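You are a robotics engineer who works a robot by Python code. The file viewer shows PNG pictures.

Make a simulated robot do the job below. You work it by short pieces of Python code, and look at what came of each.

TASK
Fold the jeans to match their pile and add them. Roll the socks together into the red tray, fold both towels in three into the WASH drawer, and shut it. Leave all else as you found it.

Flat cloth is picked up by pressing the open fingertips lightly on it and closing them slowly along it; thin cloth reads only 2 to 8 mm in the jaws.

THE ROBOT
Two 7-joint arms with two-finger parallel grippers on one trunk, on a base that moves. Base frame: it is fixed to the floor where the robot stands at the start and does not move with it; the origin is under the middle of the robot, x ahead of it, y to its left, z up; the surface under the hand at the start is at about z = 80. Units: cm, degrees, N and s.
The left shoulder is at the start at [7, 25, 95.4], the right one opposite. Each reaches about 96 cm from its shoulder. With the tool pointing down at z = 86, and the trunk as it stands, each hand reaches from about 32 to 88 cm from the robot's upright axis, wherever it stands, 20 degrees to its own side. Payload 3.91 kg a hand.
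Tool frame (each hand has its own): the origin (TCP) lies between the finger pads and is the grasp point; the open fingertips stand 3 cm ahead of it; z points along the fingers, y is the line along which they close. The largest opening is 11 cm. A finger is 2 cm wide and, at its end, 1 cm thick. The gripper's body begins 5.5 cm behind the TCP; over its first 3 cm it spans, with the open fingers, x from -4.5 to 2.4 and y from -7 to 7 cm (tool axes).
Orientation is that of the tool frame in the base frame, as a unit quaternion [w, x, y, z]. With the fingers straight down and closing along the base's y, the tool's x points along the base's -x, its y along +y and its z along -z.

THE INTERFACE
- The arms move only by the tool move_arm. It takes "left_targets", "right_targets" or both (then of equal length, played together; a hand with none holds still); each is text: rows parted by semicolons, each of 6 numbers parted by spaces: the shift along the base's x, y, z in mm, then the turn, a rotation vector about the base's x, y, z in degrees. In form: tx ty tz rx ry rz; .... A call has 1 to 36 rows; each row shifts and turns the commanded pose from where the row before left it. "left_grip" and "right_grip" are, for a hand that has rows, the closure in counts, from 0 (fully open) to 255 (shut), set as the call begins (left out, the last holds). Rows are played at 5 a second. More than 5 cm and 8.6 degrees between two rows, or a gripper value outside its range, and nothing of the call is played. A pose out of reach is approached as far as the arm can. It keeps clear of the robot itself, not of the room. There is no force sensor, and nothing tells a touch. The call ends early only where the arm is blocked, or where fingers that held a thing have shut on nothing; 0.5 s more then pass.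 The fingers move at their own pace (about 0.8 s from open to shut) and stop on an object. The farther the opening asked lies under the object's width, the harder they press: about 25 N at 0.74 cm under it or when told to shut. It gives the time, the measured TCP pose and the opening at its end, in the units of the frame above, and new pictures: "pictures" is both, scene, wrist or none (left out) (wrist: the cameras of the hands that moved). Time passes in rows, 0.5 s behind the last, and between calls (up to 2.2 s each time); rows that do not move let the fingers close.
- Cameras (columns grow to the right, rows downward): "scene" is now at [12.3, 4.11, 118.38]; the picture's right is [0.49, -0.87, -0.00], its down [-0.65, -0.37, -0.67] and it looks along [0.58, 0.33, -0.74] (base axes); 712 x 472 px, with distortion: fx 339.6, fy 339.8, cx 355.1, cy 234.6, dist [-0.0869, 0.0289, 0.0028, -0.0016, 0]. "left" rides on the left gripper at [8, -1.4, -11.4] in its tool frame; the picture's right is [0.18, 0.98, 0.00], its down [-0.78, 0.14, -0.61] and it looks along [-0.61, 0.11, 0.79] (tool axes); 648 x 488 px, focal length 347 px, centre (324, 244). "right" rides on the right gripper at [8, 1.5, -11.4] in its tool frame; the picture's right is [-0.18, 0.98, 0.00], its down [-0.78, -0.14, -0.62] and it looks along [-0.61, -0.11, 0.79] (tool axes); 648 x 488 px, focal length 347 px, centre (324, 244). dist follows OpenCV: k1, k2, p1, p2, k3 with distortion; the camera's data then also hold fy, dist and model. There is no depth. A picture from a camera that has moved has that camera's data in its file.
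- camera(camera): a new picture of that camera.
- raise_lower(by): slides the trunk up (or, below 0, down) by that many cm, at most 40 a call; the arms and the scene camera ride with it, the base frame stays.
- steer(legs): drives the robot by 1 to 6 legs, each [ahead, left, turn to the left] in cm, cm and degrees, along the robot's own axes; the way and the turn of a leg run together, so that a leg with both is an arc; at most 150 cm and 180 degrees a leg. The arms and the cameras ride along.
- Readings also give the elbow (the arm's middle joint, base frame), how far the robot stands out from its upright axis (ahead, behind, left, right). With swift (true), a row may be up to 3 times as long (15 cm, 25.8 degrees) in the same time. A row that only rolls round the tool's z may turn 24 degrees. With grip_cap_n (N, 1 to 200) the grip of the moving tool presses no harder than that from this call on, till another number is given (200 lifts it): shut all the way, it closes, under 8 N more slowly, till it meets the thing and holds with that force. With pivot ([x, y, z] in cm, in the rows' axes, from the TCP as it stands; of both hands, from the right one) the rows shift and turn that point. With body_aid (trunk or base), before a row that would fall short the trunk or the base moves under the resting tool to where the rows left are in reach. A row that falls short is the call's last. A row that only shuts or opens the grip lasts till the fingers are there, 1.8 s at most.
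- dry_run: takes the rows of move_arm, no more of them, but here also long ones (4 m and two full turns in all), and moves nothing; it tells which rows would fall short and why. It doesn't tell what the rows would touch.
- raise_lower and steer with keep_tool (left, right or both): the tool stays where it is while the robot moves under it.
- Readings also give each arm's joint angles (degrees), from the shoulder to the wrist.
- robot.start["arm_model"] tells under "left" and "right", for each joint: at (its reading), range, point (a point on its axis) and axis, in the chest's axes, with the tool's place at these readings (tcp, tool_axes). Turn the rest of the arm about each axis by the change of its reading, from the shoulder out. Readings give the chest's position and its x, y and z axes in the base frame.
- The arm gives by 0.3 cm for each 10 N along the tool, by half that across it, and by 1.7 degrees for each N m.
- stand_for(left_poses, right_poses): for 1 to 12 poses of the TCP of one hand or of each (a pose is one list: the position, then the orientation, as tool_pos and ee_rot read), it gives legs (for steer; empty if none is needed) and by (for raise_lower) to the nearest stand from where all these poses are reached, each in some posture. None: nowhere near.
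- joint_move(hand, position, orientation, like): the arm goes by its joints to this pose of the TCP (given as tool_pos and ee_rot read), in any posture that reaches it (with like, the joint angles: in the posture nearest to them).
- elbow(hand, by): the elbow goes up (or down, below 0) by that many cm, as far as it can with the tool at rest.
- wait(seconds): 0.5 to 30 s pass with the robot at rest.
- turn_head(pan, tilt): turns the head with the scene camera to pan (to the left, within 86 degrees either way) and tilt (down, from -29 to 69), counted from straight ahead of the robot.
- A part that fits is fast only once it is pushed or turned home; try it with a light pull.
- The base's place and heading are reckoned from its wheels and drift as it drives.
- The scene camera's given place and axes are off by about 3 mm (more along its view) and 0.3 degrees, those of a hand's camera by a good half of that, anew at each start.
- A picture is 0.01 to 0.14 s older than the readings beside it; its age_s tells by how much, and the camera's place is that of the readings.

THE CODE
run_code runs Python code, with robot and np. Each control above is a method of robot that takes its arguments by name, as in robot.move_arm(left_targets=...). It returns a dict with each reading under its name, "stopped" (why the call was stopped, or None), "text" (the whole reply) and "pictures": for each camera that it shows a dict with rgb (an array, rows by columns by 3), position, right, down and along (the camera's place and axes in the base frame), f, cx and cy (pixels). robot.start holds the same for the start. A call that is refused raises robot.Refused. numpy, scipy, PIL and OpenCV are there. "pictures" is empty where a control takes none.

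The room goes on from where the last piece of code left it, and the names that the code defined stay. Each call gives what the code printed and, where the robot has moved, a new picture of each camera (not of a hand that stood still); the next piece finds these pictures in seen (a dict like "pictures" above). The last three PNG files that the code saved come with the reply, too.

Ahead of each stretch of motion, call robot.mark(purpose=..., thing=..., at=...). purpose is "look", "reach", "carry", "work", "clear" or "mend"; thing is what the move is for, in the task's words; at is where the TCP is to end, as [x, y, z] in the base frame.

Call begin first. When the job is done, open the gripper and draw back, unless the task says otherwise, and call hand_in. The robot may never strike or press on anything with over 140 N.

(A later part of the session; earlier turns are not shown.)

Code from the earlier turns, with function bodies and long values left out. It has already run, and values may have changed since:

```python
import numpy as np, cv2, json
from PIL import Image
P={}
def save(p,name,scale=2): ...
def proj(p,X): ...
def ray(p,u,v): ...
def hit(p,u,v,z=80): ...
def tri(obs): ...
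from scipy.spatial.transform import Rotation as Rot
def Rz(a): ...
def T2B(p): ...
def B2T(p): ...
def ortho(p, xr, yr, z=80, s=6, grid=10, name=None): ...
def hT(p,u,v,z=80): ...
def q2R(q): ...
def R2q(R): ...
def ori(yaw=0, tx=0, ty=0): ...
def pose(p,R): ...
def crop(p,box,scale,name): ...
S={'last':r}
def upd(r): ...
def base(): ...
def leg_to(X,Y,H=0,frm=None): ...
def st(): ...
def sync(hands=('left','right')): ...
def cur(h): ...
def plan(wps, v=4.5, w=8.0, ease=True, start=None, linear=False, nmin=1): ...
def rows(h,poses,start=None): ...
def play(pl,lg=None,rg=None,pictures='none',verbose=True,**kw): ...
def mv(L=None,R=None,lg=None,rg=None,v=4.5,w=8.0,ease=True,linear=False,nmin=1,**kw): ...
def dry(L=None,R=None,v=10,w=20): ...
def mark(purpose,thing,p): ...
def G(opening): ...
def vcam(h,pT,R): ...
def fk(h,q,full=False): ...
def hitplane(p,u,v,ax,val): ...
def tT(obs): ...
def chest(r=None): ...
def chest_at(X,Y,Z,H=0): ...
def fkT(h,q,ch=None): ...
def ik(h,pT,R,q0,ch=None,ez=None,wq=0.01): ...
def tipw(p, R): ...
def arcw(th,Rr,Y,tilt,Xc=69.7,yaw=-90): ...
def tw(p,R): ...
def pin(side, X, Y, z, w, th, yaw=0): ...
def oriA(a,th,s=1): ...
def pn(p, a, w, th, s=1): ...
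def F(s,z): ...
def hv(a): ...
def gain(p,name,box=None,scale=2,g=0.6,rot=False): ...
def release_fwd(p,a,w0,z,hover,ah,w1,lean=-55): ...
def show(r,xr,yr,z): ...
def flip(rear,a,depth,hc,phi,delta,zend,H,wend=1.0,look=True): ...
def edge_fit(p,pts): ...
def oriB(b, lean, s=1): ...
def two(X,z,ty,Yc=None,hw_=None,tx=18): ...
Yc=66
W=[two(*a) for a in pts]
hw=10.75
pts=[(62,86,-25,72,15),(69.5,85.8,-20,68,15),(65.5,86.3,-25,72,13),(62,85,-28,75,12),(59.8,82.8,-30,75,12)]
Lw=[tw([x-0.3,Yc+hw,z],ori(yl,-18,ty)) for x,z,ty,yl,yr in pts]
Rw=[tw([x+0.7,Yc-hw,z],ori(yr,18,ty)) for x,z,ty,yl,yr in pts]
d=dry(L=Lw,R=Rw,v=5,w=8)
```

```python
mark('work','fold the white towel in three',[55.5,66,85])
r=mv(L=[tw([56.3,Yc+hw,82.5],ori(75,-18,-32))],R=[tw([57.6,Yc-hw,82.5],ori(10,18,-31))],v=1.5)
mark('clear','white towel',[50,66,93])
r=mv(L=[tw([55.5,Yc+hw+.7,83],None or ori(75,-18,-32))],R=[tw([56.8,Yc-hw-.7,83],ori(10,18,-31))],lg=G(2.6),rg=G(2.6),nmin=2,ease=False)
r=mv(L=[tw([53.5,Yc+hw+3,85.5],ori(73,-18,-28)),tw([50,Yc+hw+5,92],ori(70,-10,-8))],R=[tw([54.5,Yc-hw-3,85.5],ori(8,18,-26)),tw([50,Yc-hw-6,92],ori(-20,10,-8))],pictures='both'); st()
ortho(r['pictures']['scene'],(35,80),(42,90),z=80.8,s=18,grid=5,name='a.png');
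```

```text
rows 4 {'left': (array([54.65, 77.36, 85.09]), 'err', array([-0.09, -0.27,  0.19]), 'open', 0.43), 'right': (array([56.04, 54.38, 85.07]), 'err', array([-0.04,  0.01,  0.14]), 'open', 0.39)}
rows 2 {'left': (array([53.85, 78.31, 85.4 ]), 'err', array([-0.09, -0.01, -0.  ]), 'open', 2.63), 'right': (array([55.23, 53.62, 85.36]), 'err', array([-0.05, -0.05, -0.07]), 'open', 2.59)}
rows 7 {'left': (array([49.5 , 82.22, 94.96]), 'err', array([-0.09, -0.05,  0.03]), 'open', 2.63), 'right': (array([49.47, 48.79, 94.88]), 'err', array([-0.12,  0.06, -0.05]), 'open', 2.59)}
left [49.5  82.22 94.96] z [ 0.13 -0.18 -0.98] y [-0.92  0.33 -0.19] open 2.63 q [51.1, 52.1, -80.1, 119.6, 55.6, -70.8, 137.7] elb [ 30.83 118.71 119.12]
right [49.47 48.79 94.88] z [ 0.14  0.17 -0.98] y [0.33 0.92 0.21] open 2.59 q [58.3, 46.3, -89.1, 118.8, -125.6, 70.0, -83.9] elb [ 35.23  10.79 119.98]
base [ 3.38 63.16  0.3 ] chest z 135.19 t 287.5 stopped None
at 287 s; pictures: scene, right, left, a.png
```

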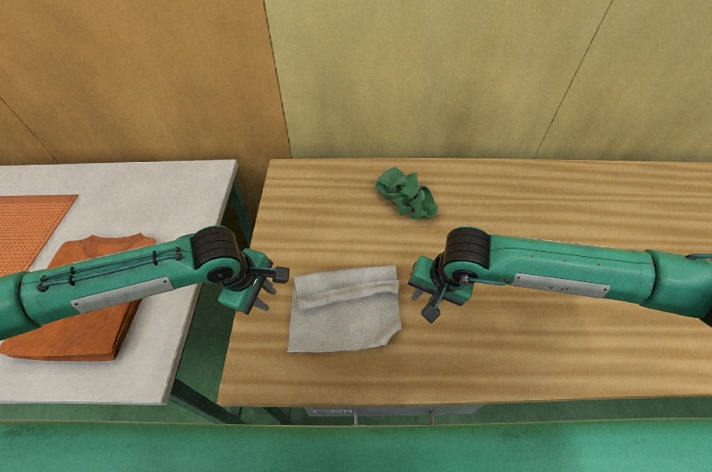

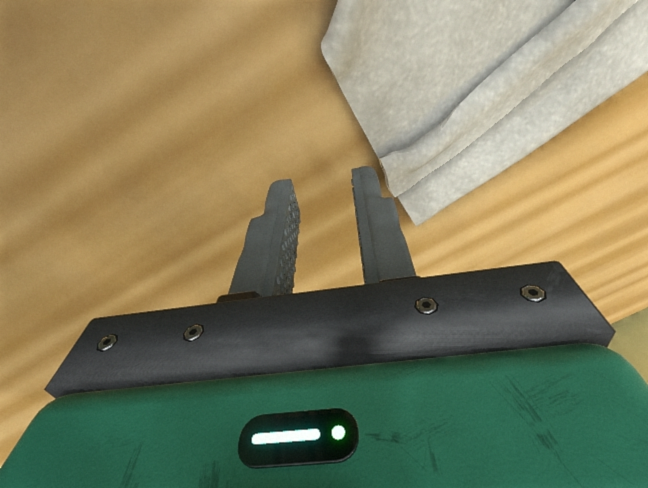

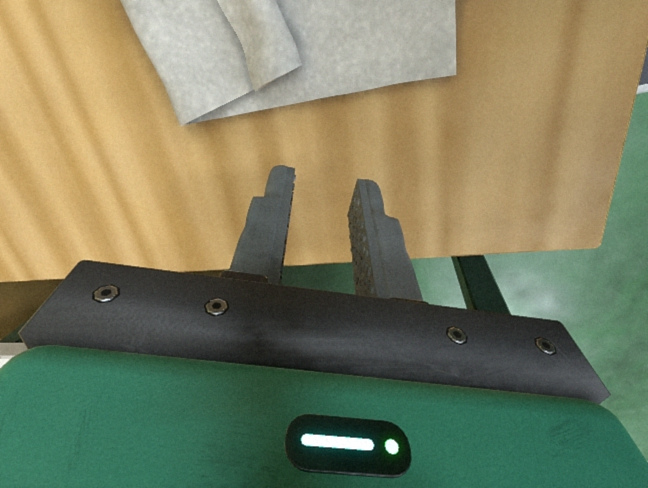

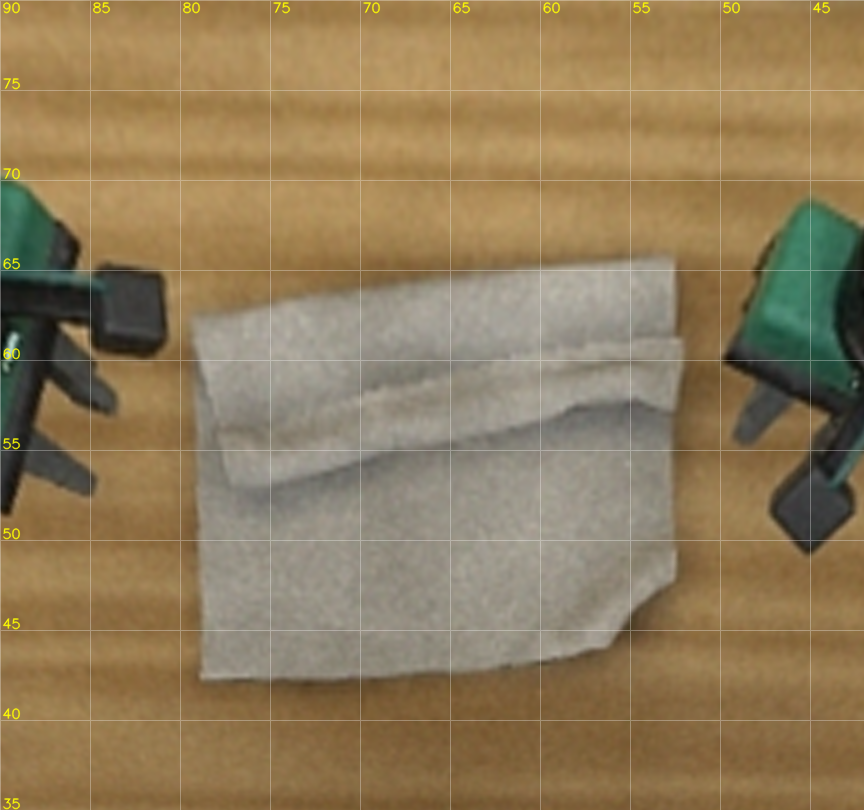

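```python
P['l15']=seen['left'];P['r15']=seen['right']
print('near-left corner',hT(P['l15'],456,75,80.4),'edge',hT(P['l15'],455,5,80.4),'dog',hT(P['r15'],322,46,80.6))
def pq(p,a,w,th,s=1,psi=0):
    R,u=oriA(a,th,s); d=np.array([np.cos(np.radians(a)),np.sin(np.radians(a)),0])
    R=Rot.from_rotvec(T2B(u)*np.radians(psi))*R
    return tw(np.array(p,float)-u*w/2,R)
def survey(h,poses,ch,q0):
    out=[];q=np.array(q0,float)
    for p,R in poses:
        best=None
        for ez in (None,):
            qq,e,eo=ik(h,p,R,q,ch,wq=0.002)
        q=qq; out.append((round(e+eo/5,1),np.round(qq).astype(int).tolist()))
    return out
ps=15
def keys(Y,s,psi): return [pq([45.5,Y,80.5],0,3,5,s,psi),pq([70,Y,116],0,.5,20,s,psi),pq([47,Y,82],0,.5,25,s,psi),pq([56,Y,88],0,.5,-10,s,psi),pq([63,Y,82.5],0,.5,-45,s,psi),pq([75,Y,80.5],180,3,8,-s,-psi),pq([58,Y,83],180,.5,-52,-s,-psi)]
for X,Z in ((6,125),(9,122),(9,128)):
    ch=chest_at(X,66,Z)
    print(X,Z)
    for a in survey('left',keys(76.3,1,-ps),ch,[70,50,-80,110,85,-80,-20]): print('  L',a)
    for a in survey('right',keys(57,1,ps),ch,[70,50,-85,110,-95,80,-20]): print('  R',a)
```

```text
near-left corner [42.3  78.55 80.4 ] edge [42.41 74.59 80.4 ] dog [47.72 53.37 80.6 ]
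6 125
  L (np.float64(0.0), [50, 46, -90, 126, 48, -69, -7])
  L (np.float64(0.0), [85, 36, -67, 103, 79, -88, -28])
  L (np.float64(0.0), [43, 46, -87, 131, 21, -71, -4])
  L (np.float64(0.0), [54, 37, -68, 105, 78, -87, -27])
  L (np.float64(0.0), [57, 16, -65, 52, 95, -109, -48])
  L (np.float64(0.0), [61, 16, -68, 52, 77, -82, -59])
  L (np.float64(0.0), [16, 38, -57, 121, -6, -59, -25])
  R (np.float64(0.0), [52, 44, -92, 126, -132, 69, -5])
  R (np.float64(0.0), [86, 34, -69, 102, -101, 88, -27])
  R (np.float64(0.0), [44, 44, -89, 131, -159, 72, -2])
  R (np.float64(0.0), [55, 36, -69, 105, -102, 87, -26])
  R (np.float64(0.0), [57, 15, -66, 52, -85, 109, -47])
  R (np.float64(0.0), [61, 15, -69, 51, -103, 81, -58])
  R (np.float64(2.5), [-16, -23, 3, 120, -164, 57, -121])
9 122
  L (np.float64(0.0), [51, 47, -89, 133, 47, -73, -3])
  L (np.float64(0.0), [87, 37, -65, 107, 82, -92, -25])
  L (np.float64(0.0), [44, 47, -88, 138, 21, -76, -1])
  L (np.float64(0.0), [55, 39, -67, 113, 80, -89, -22])
  L (np.float64(0.0), [56, 21, -65, 65, 99, -109, -39])
  L (np.float64(0.0), [60, 21, -68, 65, 78, -84, -51])
  L (np.float64(0.0), [22, 42, -65, 128, -7, -65, -18])
  R (np.float64(0.0), [53, 45, -91, 133, -133, 73, -1])
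  R (np.float64(0.0), [88, 35, -66, 106, -98, 91, -24])
  R (np.float64(0.0), [45, 45, -90, 137, -159, 78, 1])
  R (np.float64(0.0), [56, 38, -68, 112, -100, 89, -20])
  R (np.float64(0.0), [56, 20, -66, 65, -81, 108, -39])
  R (np.float64(0.0), [61, 20, -69, 64, -102, 84, -51])
  R (np.float64(3.0), [-20, -23, 1, 127, -164, 60, -120])
9 128
  L (np.float64(0.0), [45, 46, -91, 127, 41, -67, -5])
  L (np.float64(0.0), [81, 38, -67, 109, 77, -87, -25])
  L (np.float64(0.0), [37, 46, -89, 131, 14, -70, -2])
  L (np.float64(0.0), [50, 38, -69, 109, 75, -84, -25])
  L (np.float64(0.0), [52, 18, -66, 58, 94, -106, -46])
  L (np.float64(0.0), [57, 18, -68, 58, 75, -80, -56])
  L (np.float64(0.0), [11, 38, -57, 121, -13, -56, -23])
  R (np.float64(0.0), [47, 44, -93, 126, -139, 68, -3])
  R (np.float64(0.0), [82, 37, -69, 109, -103, 87, -23])
  R (np.float64(0.4), [52, 43, -103, 130, -164, 69, 8])
  R (np.float64(0.0), [59, 39, -81, 108, -101, 77, -22])
  R (np.float64(0.0), [57, 18, -76, 57, -78, 101, -46])
  R (np.float64(0.0), [61, 18, -77, 57, -98, 75, -54])
  R (np.float64(1.8), [-21, -23, 1, 120, -164, 51, -123])
at 287 s; pictures: none, as the robot has not moved
```

```python
q0=np.array(S['last']['right_joint angles'])
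pT,R=pq([46.5,50,94],0,3.6,5,-1,15)
q1,e,eo=ik('right',pT,R,[55,46,-90,122,50,-69,-7]); print(q1,e,eo)
for s_ in np.linspace(0,1,9):
    X,T,pts=fkT('right',q0+(q1-q0)*s_); print('   ',X,B2T(T[:,2]),B2T(T[:,0]))
ch=chest_at(6,66,125)
def keysR(Y,psi): return keys(Y,-1,psi)
for a in survey('right',keysR(57,15),ch,q1): print('  R',a)
```

```text
[ 56.93  49.94 -88.74 126.01  56.81 -67.72 -12.42] 0.002270073492174552 0.006233603793488021
    [49.33 48.64 95.04] [ 0.14  0.17 -0.97] [-0.93  0.35 -0.07]
    [44.21 55.44 97.82] [-0.1   0.54 -0.84] [-0.78  0.48  0.41]
    [ 42.32  60.61 103.45] [-0.18  0.82 -0.55] [-0.38  0.46  0.8 ]
    [ 44.33  63.27 109.02] [-0.05  0.96 -0.27] [0.16 0.27 0.95]
    [ 48.88  63.22 111.77] [ 0.22  0.97 -0.13] [ 0.63 -0.04  0.78]
    [ 53.25  60.97 110.41] [ 0.47  0.86 -0.21] [ 0.85 -0.37  0.37]
    [ 54.67  57.37 105.71] [ 0.57  0.67 -0.47] [ 0.74 -0.67 -0.05]
    [ 51.58  53.28 100.16] [ 0.43  0.47 -0.77] [ 0.4  -0.87 -0.3 ]
    [44.45 49.22 96.73] [ 0.08  0.26 -0.96] [ 0.02 -0.97 -0.26]
  R (np.float64(0.0), [52, 44, -91, 126, 48, -69, -5])
  R (np.float64(0.0), [86, 34, -68, 102, 79, -88, -27])
  R (np.float64(0.0), [44, 44, -88, 131, 21, -72, -3])
  R (np.float64(0.0), [54, 36, -69, 105, 78, -87, -26])
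  R (np.float64(0.0), [57, 15, -66, 52, 95, -109, -47])
  R (np.float64(0.0), [61, 15, -68, 51, 77, -82, -58])
  R (np.float64(0.0), [18, 37, -59, 121, -7, -60, -23])
at 287 s; pictures: none, as the robot has not moved
```

```python
mark('mend','white towel, near edge',[44,67,93])
r=mv(L=[pq([44,76,101],0,3.6,5,1,-15)],lg=G(3.6))
pT,R=pq([44,52,101],0,3.6,5,-1,15)
q1,e,eo=ik('right',pT,R,[57,50,-88,126,57,-68,-12])
r=upd(robot.joint_move(hand='right',position=[float(a) for a in T2B(pT)],orientation=R2q(R),like=[float(a) for a in q1])); sync(['right']); st()
r=upd(robot.steer(legs=[leg_to(6,66,0)])); r=upd(robot.raise_lower(by=-10)); sync(); st()
p=robot.camera(camera='scene')['pictures']['scene']; ortho(p,(35,80),(42,90),z=80.5,s=18,grid=5,name='a.png');
```

```text
rows 22 {'left': (array([ 41.92,  76.72, 103.69]), 'err', array([-0.03, -0.05, -0.04]), 'open', 3.53)}
left [ 41.91  76.71 103.7 ] z [ 0.08 -0.26 -0.96] y [ 1.   -0.01  0.09] open 3.53 q [76.4, 50.6, -101.2, 135.5, 63.5, -66.2, -2.3] elb [ 36.41 117.96 128.39]
right [ 41.9   51.16 103.73] z [ 0.08  0.26 -0.96] y [-1.   -0.   -0.08] open 2.59 q [60.8, 48.8, -83.9, 135.1, 61.6, -76.5, -5.4] elb [ 34.81   9.52 121.71]
base [ 3.38 63.16  0.3 ] chest z 135.07 t 297.0 stopped None
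left [44.52 79.39 93.73] z [ 0.09 -0.26 -0.96] y [ 1.   -0.01  0.09] open 3.53 q [76.6, 50.6, -101.1, 135.5, 63.7, -66.2, -2.3] elb [ 39.2  120.66 118.4 ]
right [44.49 53.84 93.81] z [ 0.08  0.26 -0.96] y [-1.    0.   -0.09] open 2.59 q [61.0, 48.9, -83.9, 135.1, 61.7, -76.5, -5.5] elb [ 37.19  12.26 111.7 ]
base [ 5.98 66.36 -0.1 ] chest z 124.99 t 300.3 stopped None
at 300 s; pictures: scene, right, left, a.png
```

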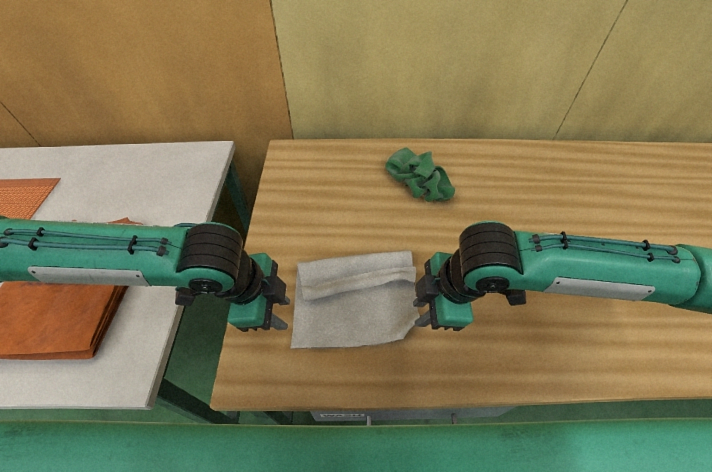

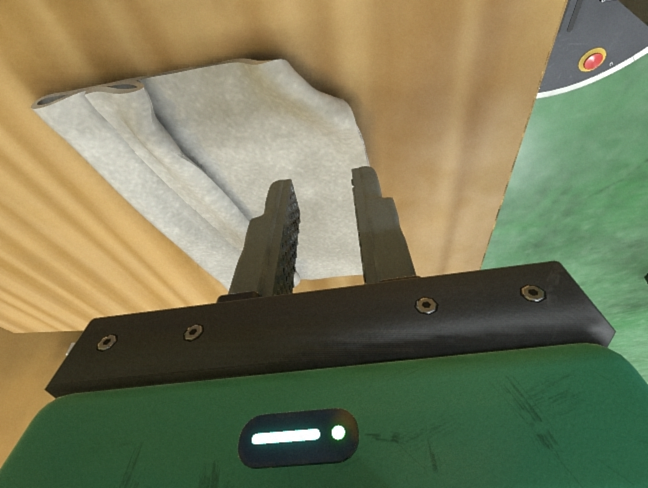

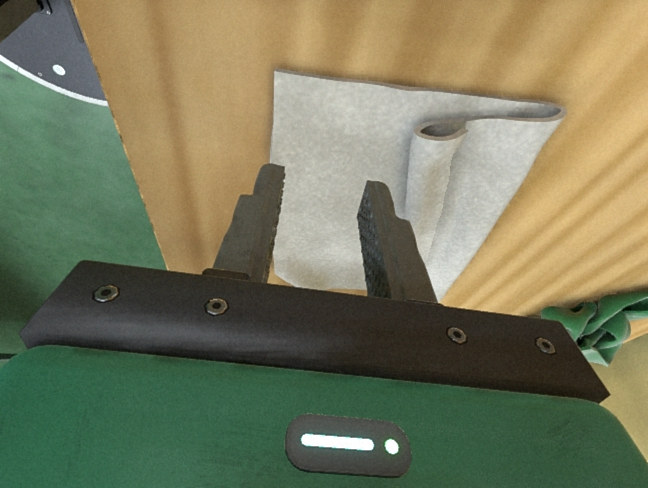

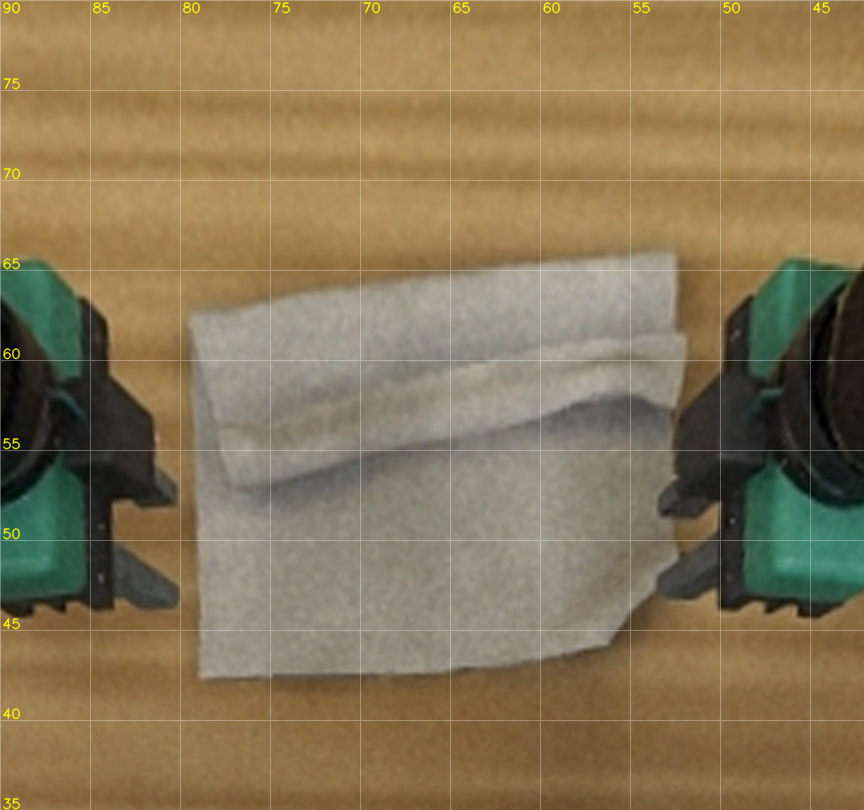

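```python
print(hT(seen['left'],274,70,80.4),hT(seen['left'],273,110,80.4),hT(seen['right'],350,104,80.8),hT(seen['right'],362,140,80.5))
def both(pl,pr,a,w,th,al=None,ar=None,psi=15):
    # a=0: inner fingers on the far side; a=180: inner fingers on the near side. Cameras outward.
    s=1 if abs(a)<90 else -1
    return pq(pl,a if al is None else al,w,th,s,-psi*s),pq(pr,a if ar is None else ar,w,th,-s,psi*s)
def mv2(W,**k): return mv(L=[a[0] for a in W],R=[a[1] for a in W],**k)
def dry2(W): return 'every row' in dry(L=[a[0] for a in W],R=[a[1] for a in W],v=5,w=8)['text']
def pinch2(pl,pr,a,w=3.6,zp=80.5,al=None,ar=None,via=[],psi=15):
    f=lambda z,w,th: both([*pl,z],[*pr,z],a,w,th,al,ar,psi)
    mv2(via+[f(zp+2,w,4)],lg=G(w),rg=G(w))
    r=mv2([f(zp,w,4)],v=1.1,pictures='wrist'); S['down']=r['pictures']
    mv2([f(zp,w/2+.2,7)],lg=G(w/2+.2),rg=G(w/2+.2),ease=False)
    return mv2([f(zp+.05,.45,12)],lg=255,rg=255,ease=False,nmin=2,pictures='both')
def pair(pics,name,box=(200,60,460,280),sc=3):
    ims=[np.array(Image.fromarray(pics[h]['rgb'].astype(np.uint8)).crop(box).resize(((box[2]-box[0])*sc,(box[3]-box[1])*sc),Image.BICUBIC)) for h in('left','right')]
    Image.fromarray(np.hstack(ims)).save(name)
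mark('reach','white towel, near edge',[43.5,67,83.4])
r=pinch2([45.4,76.4],[46.5,59.4],0,ar=6); st()
pair(S['down'],'a.png');pair(r['pictures'],'b.png')
```

```text
[42.09 78.67 80.4 ] [42.16 75.84 80.4 ] [43.69 56.61 80.8 ] [43.16 59.9  80.5 ]
rows 4 {'left': (array([43.44, 77.14, 85.18]), 'err', array([ 0.04, -0.03, -0.09]), 'open', 3.53), 'right': (array([44.5 , 58.44, 85.21]), 'err', array([-0.09,  0.02, -0.06]), 'open', 3.59)}
rows 2 {'left': (array([43.48, 77.16, 83.6 ]), 'err', array([ 0.08, -0.01,  0.33]), 'open', 3.5), 'right': (array([44.56, 58.46, 83.54]), 'err', array([-0.04,  0.05,  0.27]), 'open', 3.57)}
!!! STOP stopped in row 1 (left hand): the held thing left the tool; the commanded pose is now the measured one {'left': array([-0.06,  0.01,  0.38]), 'right': array([-0.24,  0.05,  0.28])}
t: 304.0
left_tool_pos: [62.47, 63.15, 83.63]
left_ee_rot: [0.122, 0.79, 0.596, -0.071]
left_opening: 1.82
left_joint angles: [65.3, 44.5, -106.0, 127.3, 47.8, -61.0, 1.6]
left_elbow: [69.1, 103.3, 112.2]
right_tool_pos: [58.6, 44.83, 83.53]
right_ee_rot: [0.131, -0.65, 0.748, 0.044]
right_opening: 1.97
right_joint angles: [53.0, 39.8, -90.4, 123.3, 49.8, -70.2, -11.5]
right_elbow: [41.51, 6.41, 105.89]
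left joints allow a turn about the tool's z of: [210.0, -250.0]
right joints allow a turn about the tool's z of: [250.0, -200.0]
trunk travel left (down, up): [-68.7, 25.3]
robot x, y, heading: [22.99, 62.54, -15.1]
stands out: [45.0, 29.0, 59.0, 56.0]
chest position: [23.3, 62.24, 125.12]
chest axes: [[0.9652, -0.2615, -0.0033], [0.2615, 0.9652, -0.0001], [0.0032, -0.0008, 1.0]]
head pan, tilt: [-0.1, 52.0]
stopped in row 1 (left hand): the held thing left the tool; the commanded pose is now the measured one
Traceback (most recent call last):
  File "code74", line 13, in pinch2
    mv2([f(zp,w/2+.2,7)],lg=G(w/2+.2),rg=G(w/2+.2),ease=False)
    ~~~^^^^^^^^^^^^^^^^^^^^^^^^^^^^^^^^^^^^^^^^^^^^^^^^^^^^^^^
  File "code74", line 7, in mv2
    def mv2(W,**k): return mv(L=[a[0] for a in W],R=[a[1] for a in W],**k)
                           ~~^^^^^^^^^^^^^^^^^^^^^^^^^^^^^^^^^^^^^^^^^^^^^
  File "code7", line 68, in mv
    return play(plan(wps,v,w,ease,linear=linear,nmin=nmin),lg,rg,**kw)
  File "code7", line 60, in play
    raise RuntimeError('stopped')
RuntimeError: stopped
at 304 s; pictures: scene, right, left
```

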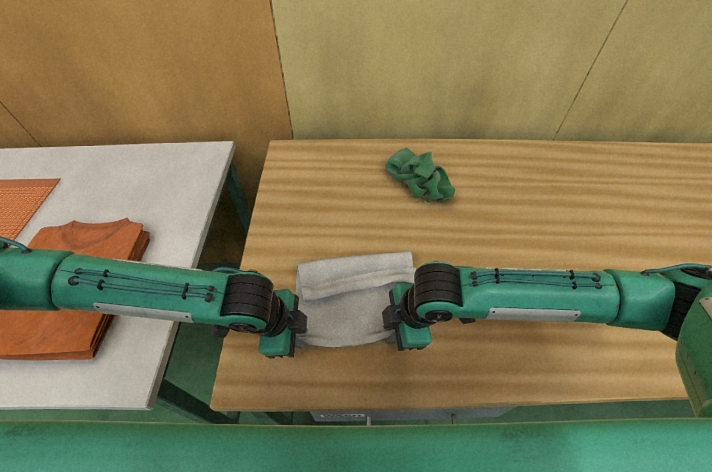

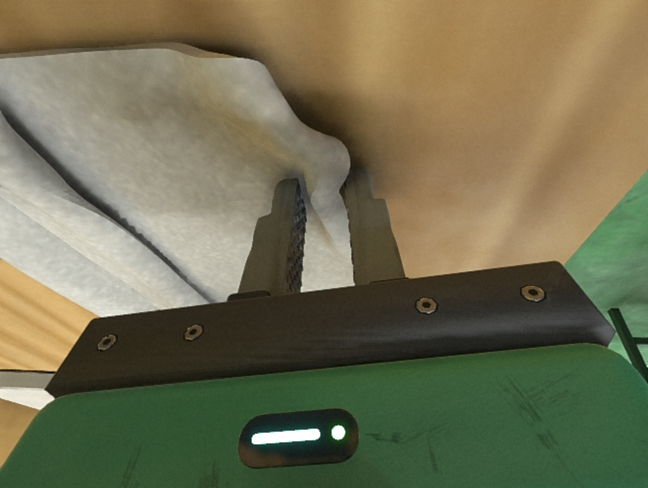

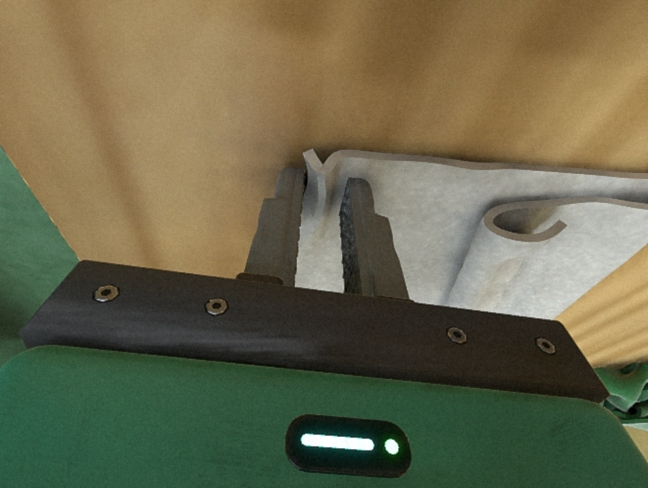

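```python
PL,PR=np.array([45.4,76.4]),np.array([46.5,59.4])
r=mv2([both([*PL,80.7],[*PR,80.65],0,.45,12,None,6)],lg=255,rg=255,ease=False,nmin=2,pictures='both'); st()
pair(r['pictures'],'b.png')
```

```text
rows 2 {'left': (array([44.35, 77.2 , 83.63]), 'err', array([-0.23,  0.02,  0.14]), 'open', 0.47), 'right': (array([45.63, 58.58, 83.57]), 'err', array([-0.13,  0.04,  0.13]), 'open', 0.44)}
left [44.35 77.2  83.63] z [ 0.2  -0.26 -0.95] y [ 0.98 -0.    0.2 ] open 0.47 q [63.8, 44.8, -106.1, 128.5, 39.5, -61.9, 4.2] elb [ 39.55 117.85 111.5 ]
right [45.63 58.58 83.57] z [ 0.18  0.28 -0.94] y [-0.97 -0.1  -0.22] open 0.44 q [51.7, 40.5, -90.8, 124.6, 41.5, -68.7, -10.0] elb [ 37.69  16.63 105.51]
base [ 5.97 66.36 -0.1 ] chest z 125.15 t 305.1 stopped None
at 305 s; pictures: scene, right, left, b.png
```

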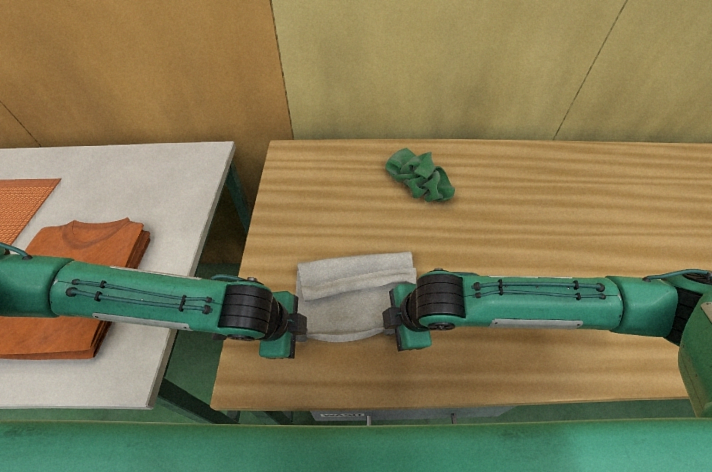

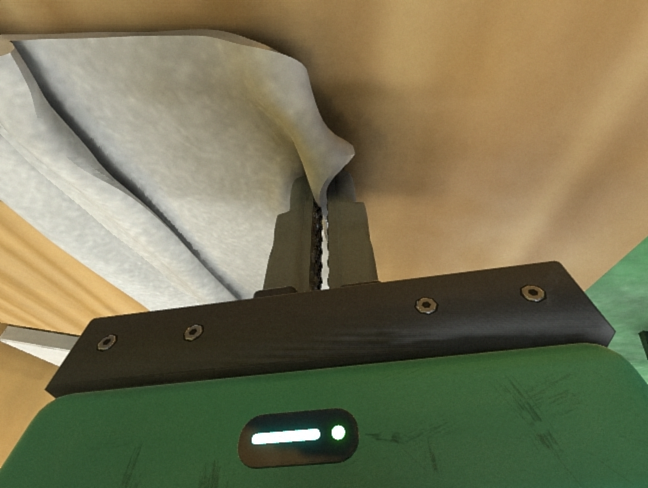

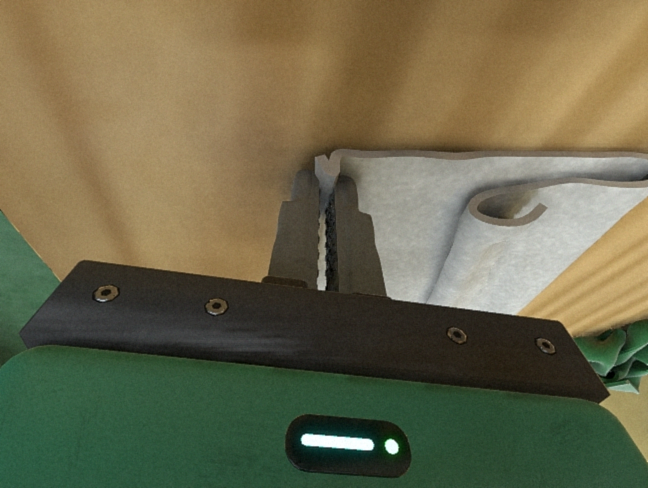

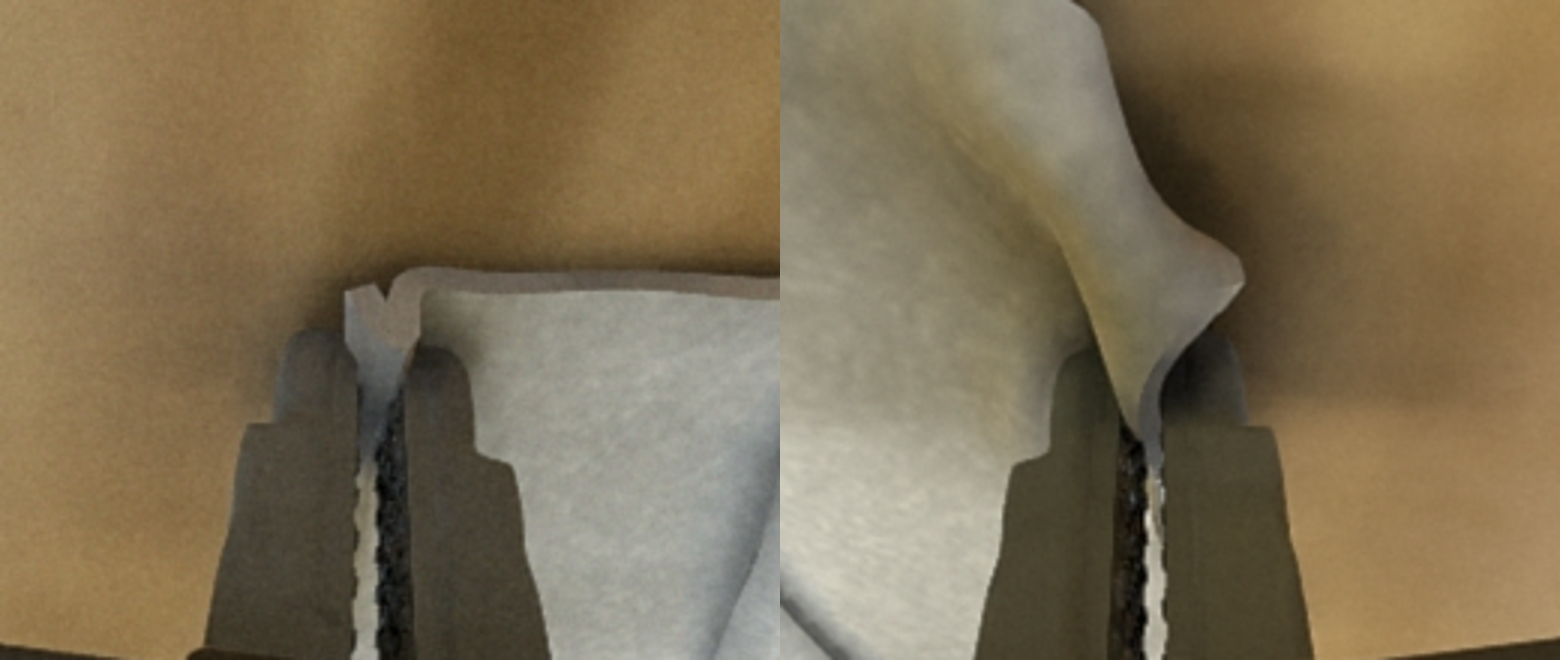

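```python
mark('mend','white towel',[72,67,118])
YL,YR=76.5,59.3
def bt(X,z,th,a=0,dx=0,psi=15,w=.45): return both([X-dx,YL,z],[X+dx,YR,z],a,w,th,psi=psi)
W=[bt(48,87,14,dx=.4),bt(56,99,14,dx=.2),bt(67,110,14),bt(75,116.5,16)]
if dry2(W):
    r=mv2(W,v=3.5,pictures='both'); st(); crop(r['pictures']['scene'],(230,80,480,330),4,'a.png')
```

```text
dry n= 10 every row is in reach
rows 15 {'left': (array([ 73.93,  77.31, 119.19]), 'err', array([-0.05,  0.03, -0.03]), 'open', 0.45), 'right': (array([ 73.95,  58.61, 119.19]), 'err', array([-0.03,  0.08, -0.03]), 'open', 0.44)}
left [ 73.93  77.31 119.19] z [ 0.27 -0.26 -0.93] y [ 0.96 -0.    0.28] open 0.45 q [98.4, 34.1, -84.5, 90.5, 91.7, -78.7, -34.7] elb [ 46.85 111.83 130.4 ]
right [ 73.95  58.61 119.19] z [ 0.27  0.26 -0.93] y [-0.96  0.   -0.28] open 0.44 q [87.1, 26.8, -67.7, 88.6, 80.1, -89.7, -32.8] elb [ 49.3   24.61 124.1 ]
base [ 5.98 66.36 -0.1 ] chest z 125.13 t 308.6 stopped None
at 309 s; pictures: scene, right, left, a.png
```

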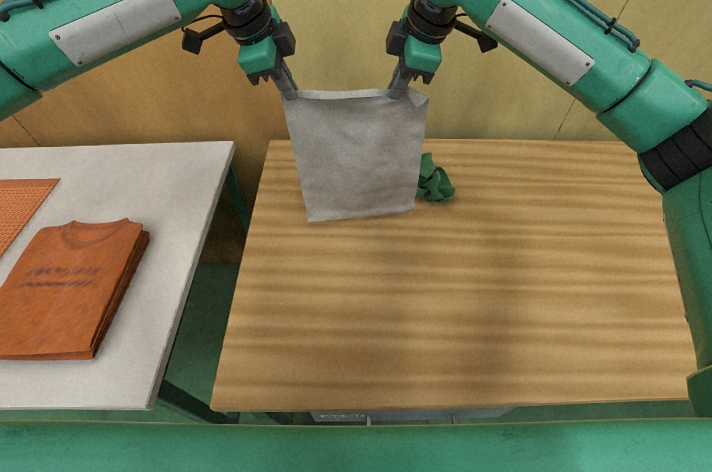

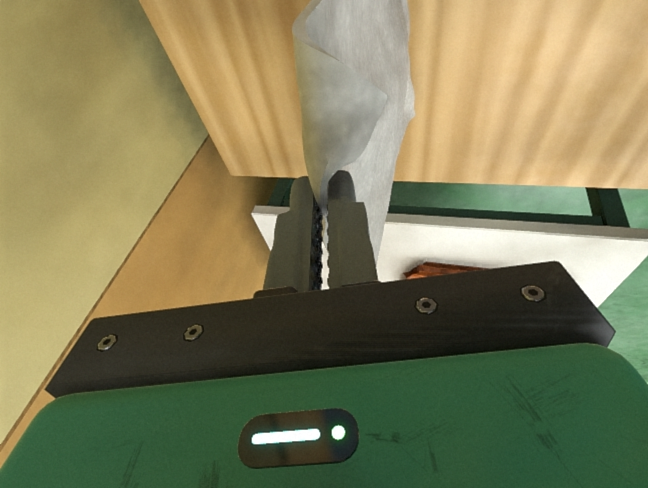

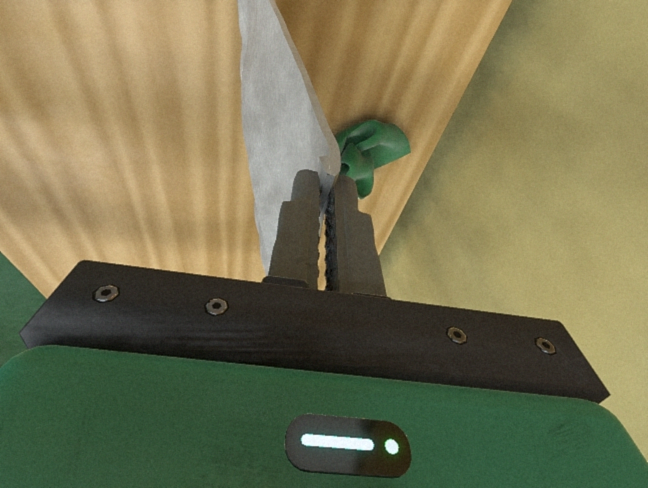

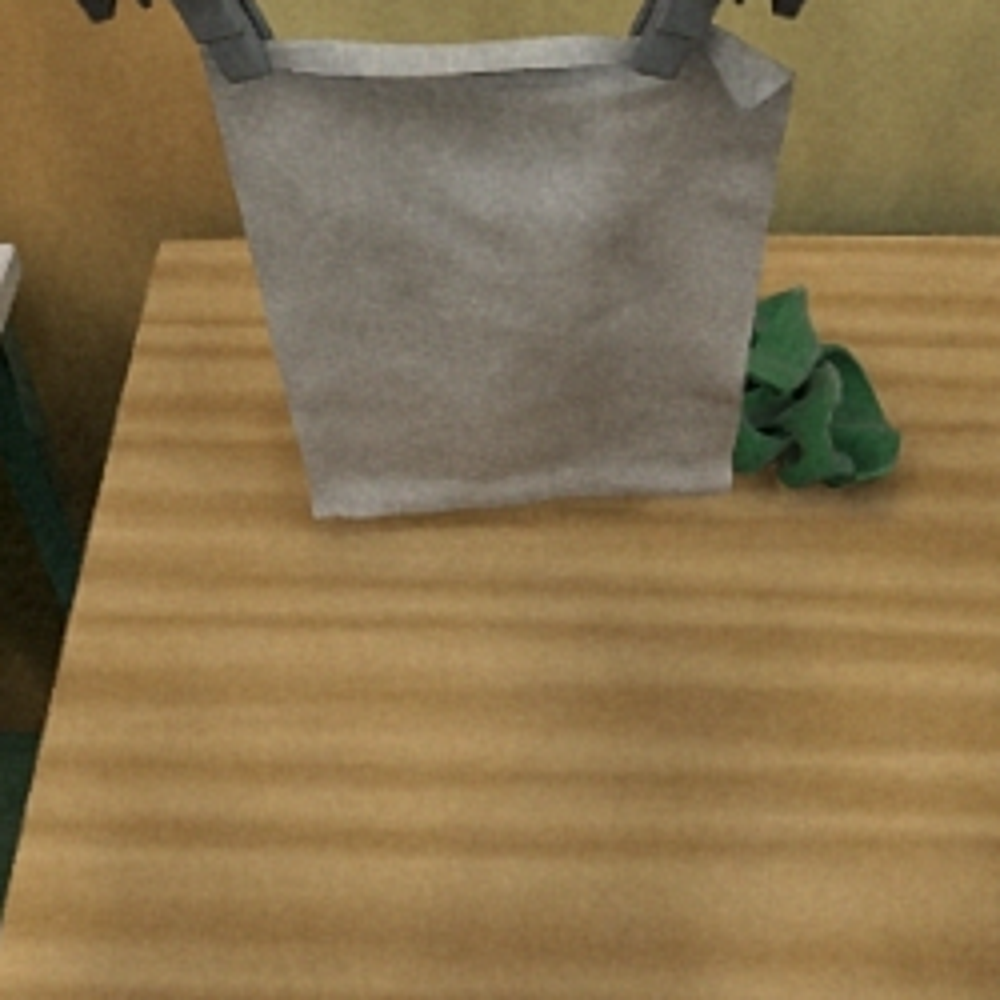

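```python
print(hitplane(seen['scene'],308,221,0,73),hitplane(seen['scene'],413,211,0,73))
mark('work','lay the white towel flat',[43.5,70,85])
YL,YR=79.3,62.1
W=[bt(79,115.5,18),bt(78.5,111.2,18),bt(73,109.3,18),bt(63.5,101.3,18),bt(53,91.5,18),bt(44.8,82.3,18)]
if dry2(W):
    r=mv2(W,v=2.6,pictures='both'); st(); ortho(r['pictures']['scene'],(35,85),(45,95),z=80.4,s=18,grid=5,name='a.png')
```

```text
[73.   77.46 83.48] [73.   52.02 87.08]
dry n= 11 every row is in reach
rows 23 {'left': (array([43.52, 80.14, 84.93]), 'err', array([-0.17,  0.07, -0.06]), 'open', 0.45), 'right': (array([43.59, 61.36, 84.96]), 'err', array([-0.1 ,  0.04, -0.03]), 'open', 0.44)}
left [43.52 80.14 84.93] z [ 0.3  -0.26 -0.92] y [0.95 0.   0.31] open 0.45 q [61.3, 50.9, -105.6, 134.0, 29.9, -63.3, 5.0] elb [ 36.27 120.8  111.8 ]
right [43.59 61.36 84.96] z [ 0.3   0.26 -0.92] y [-0.95  0.   -0.31] open 0.44 q [50.6, 35.6, -93.3, 129.0, 29.2, -76.5, 4.1] elb [ 38.69  19.37 103.61]
base [ 5.98 66.36 -0.1 ] chest z 125.09 t 314.0 stopped None
at 314 s; pictures: scene, right, left, a.png
```

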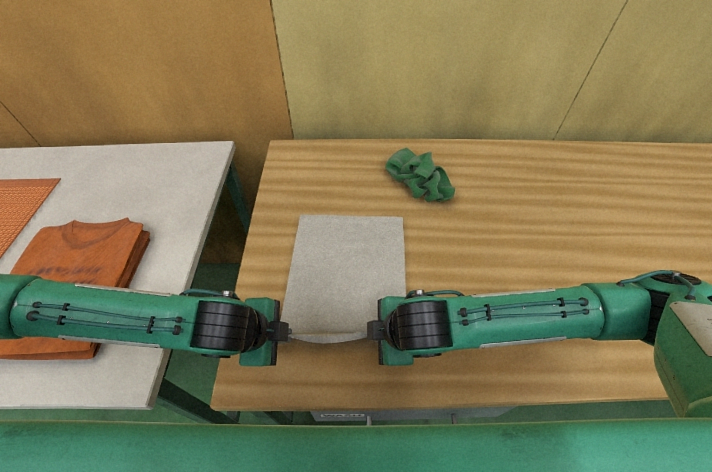

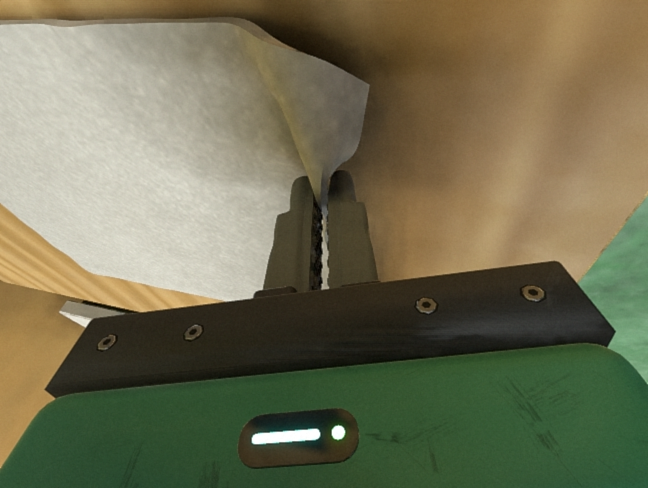

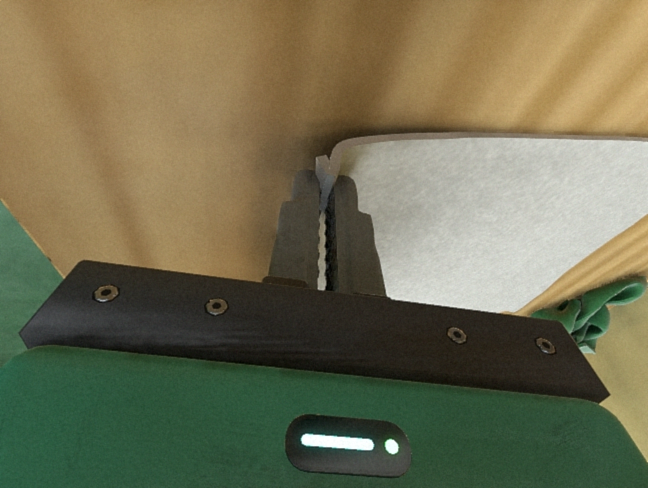

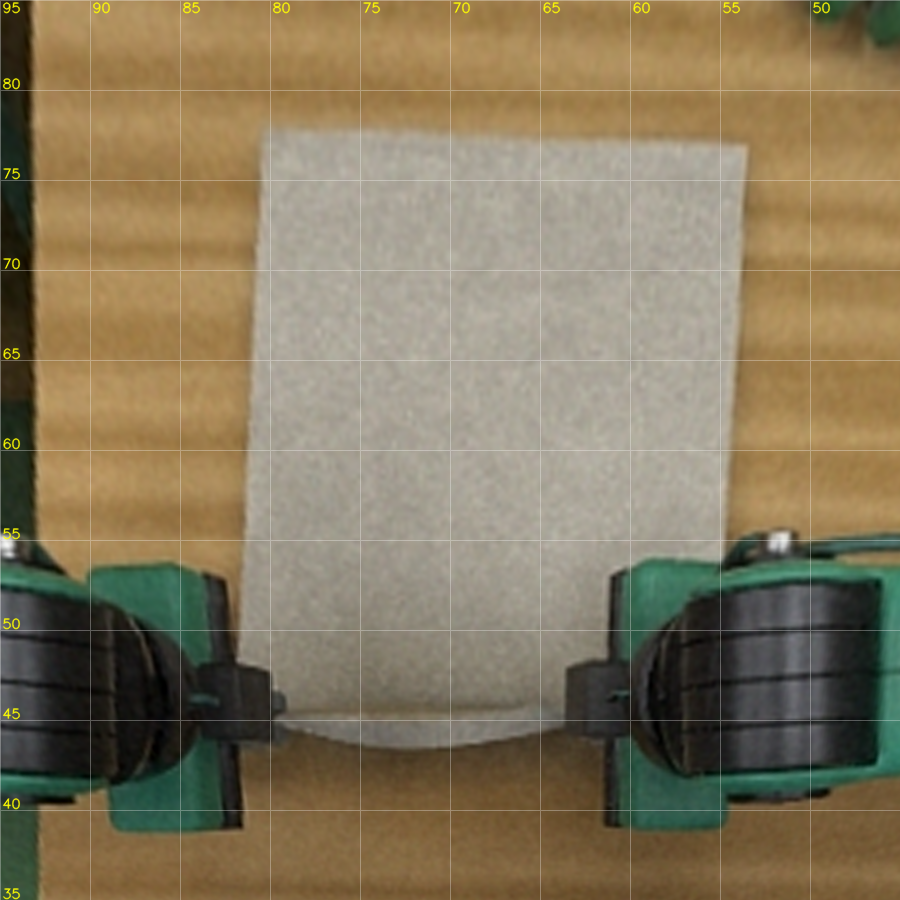

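```python
mark('work','fold the white towel in three',[63,70,85])
def bt2(X,z,th,dY,dx,a=0,w=.45,psi=15): return both([X-dx,YL+dY,z],[X+dx,YR+dY,z],a,w,th,psi=psi)
W=[bt2(47.5,85.3,4,-.1,0),bt2(53,86.8,-20,-.3,-.2),bt2(58,85.2,-38,-.55,-.35),bt2(60.6,82.5,-46,-.65,-.35)]
if dry2(W):
    r=mv2(W,v=2.2,pictures='both'); st(); ortho(r['pictures']['scene'],(40,85),(45,95),z=80.8,s=18,grid=5,name='a.png')
```

```text
dry n= 9 every row is in reach
rows 12 {'left': (array([62.81, 79.45, 84.65]), 'err', array([-0.07,  0.03, -0.02]), 'open', 0.43), 'right': (array([62.14, 60.74, 84.65]), 'err', array([-0.04,  0.07, -0.02]), 'open', 0.43)}
left [62.81 79.45 84.65] z [-0.69 -0.26 -0.67] y [ 0.7   0.   -0.72] open 0.43 q [69.5, 23.3, -96.4, 60.5, 120.1, -94.8, -49.6] elb [ 48.18 104.94 111.8 ]
right [62.14 60.74 84.65] z [-0.69  0.26 -0.67] y [-0.7  -0.    0.72] open 0.43 q [61.0, 14.9, -79.2, 57.9, 106.8, -100.1, -41.7] elb [ 47.24  32.63 106.5 ]
base [ 5.98 66.36 -0.1 ] chest z 125.13 t 317.3 stopped None
at 317 s; pictures: scene, right, left, a.png
```

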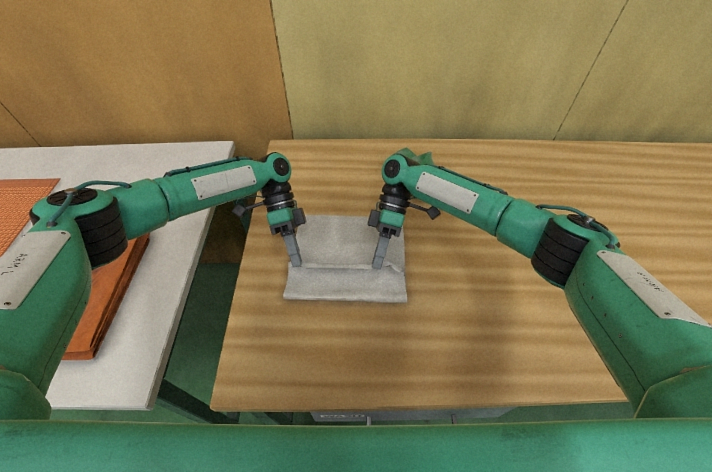

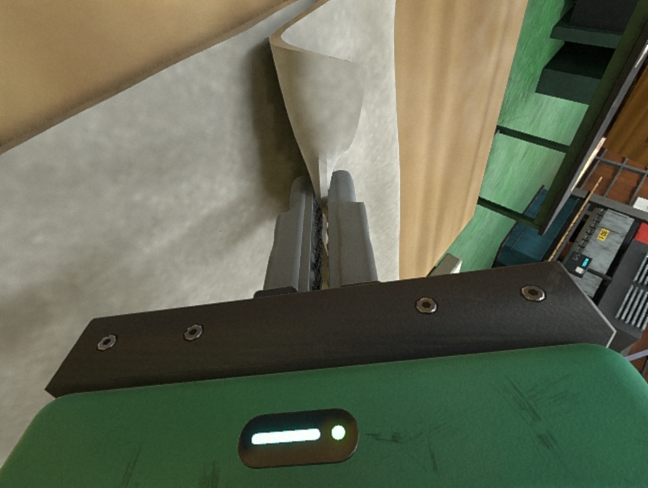

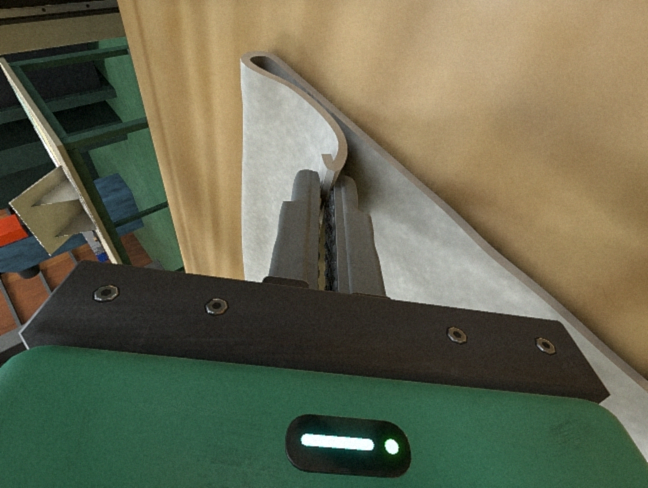

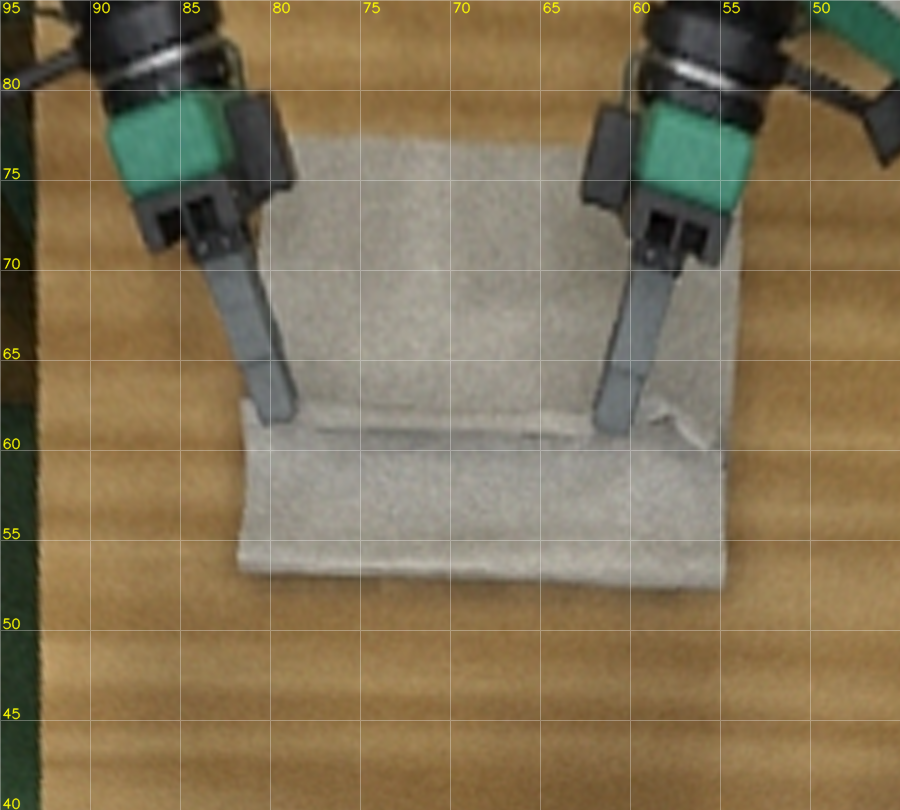

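```python
mark('clear','white towel',[76,68,92])
mv2([bt2(60.9,82.3,-46,-.65,-.35,w=1.9)],lg=G(1.9),rg=G(1.9),ease=False)
W=[bt2(65,82.6,-42,-.8,-.35,w=1.9),bt2(69,86,-26,-.9,-.35,w=1.9),both([76,78.5,89],[75.3,55.5,89],0,1.9,-4)]
if dry2(W):
    r=mv2(W,v=3,pictures='both'); st(); ortho(r['pictures']['scene'],(40,85),(45,95),z=80.8,s=18,grid=5,name='a.png')
```

```text
rows 1 {'left': (array([62.61, 79.47, 84.93]), 'err', array([-0.06,  0.05, -0.07]), 'open', 1.93), 'right': (array([61.96, 60.74, 84.94]), 'err', array([-0.01,  0.06, -0.06]), 'open', 1.93)}
dry n= 6 every row is in reach
rows 8 {'left': (array([75.22, 79.22, 91.95]), 'err', array([-0.03, -0.06, -0.01]), 'open', 1.93), 'right': (array([74.59, 54.74, 91.94]), 'err', array([ 0.04,  0.02, -0.02]), 'open', 1.93)}
left [75.22 79.22 91.95] z [-0.07 -0.26 -0.96] y [ 1.   -0.   -0.07] open 1.93 q [80.7, 27.9, -96.6, 71.3, 99.5, -69.5, -49.1] elb [ 48.82 107.91 119.1 ]
right [74.59 54.74 91.94] z [-0.07  0.26 -0.96] y [-1.   -0.    0.07] open 1.93 q [70.7, 25.9, -79.1, 71.9, 86.2, -79.0, -46.7] elb [ 47.69  25.29 113.3 ]
base [ 5.98 66.36 -0.1 ] chest z 125.13 t 320.8 stopped None
at 321 s; pictures: scene, right, left, a.png
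```

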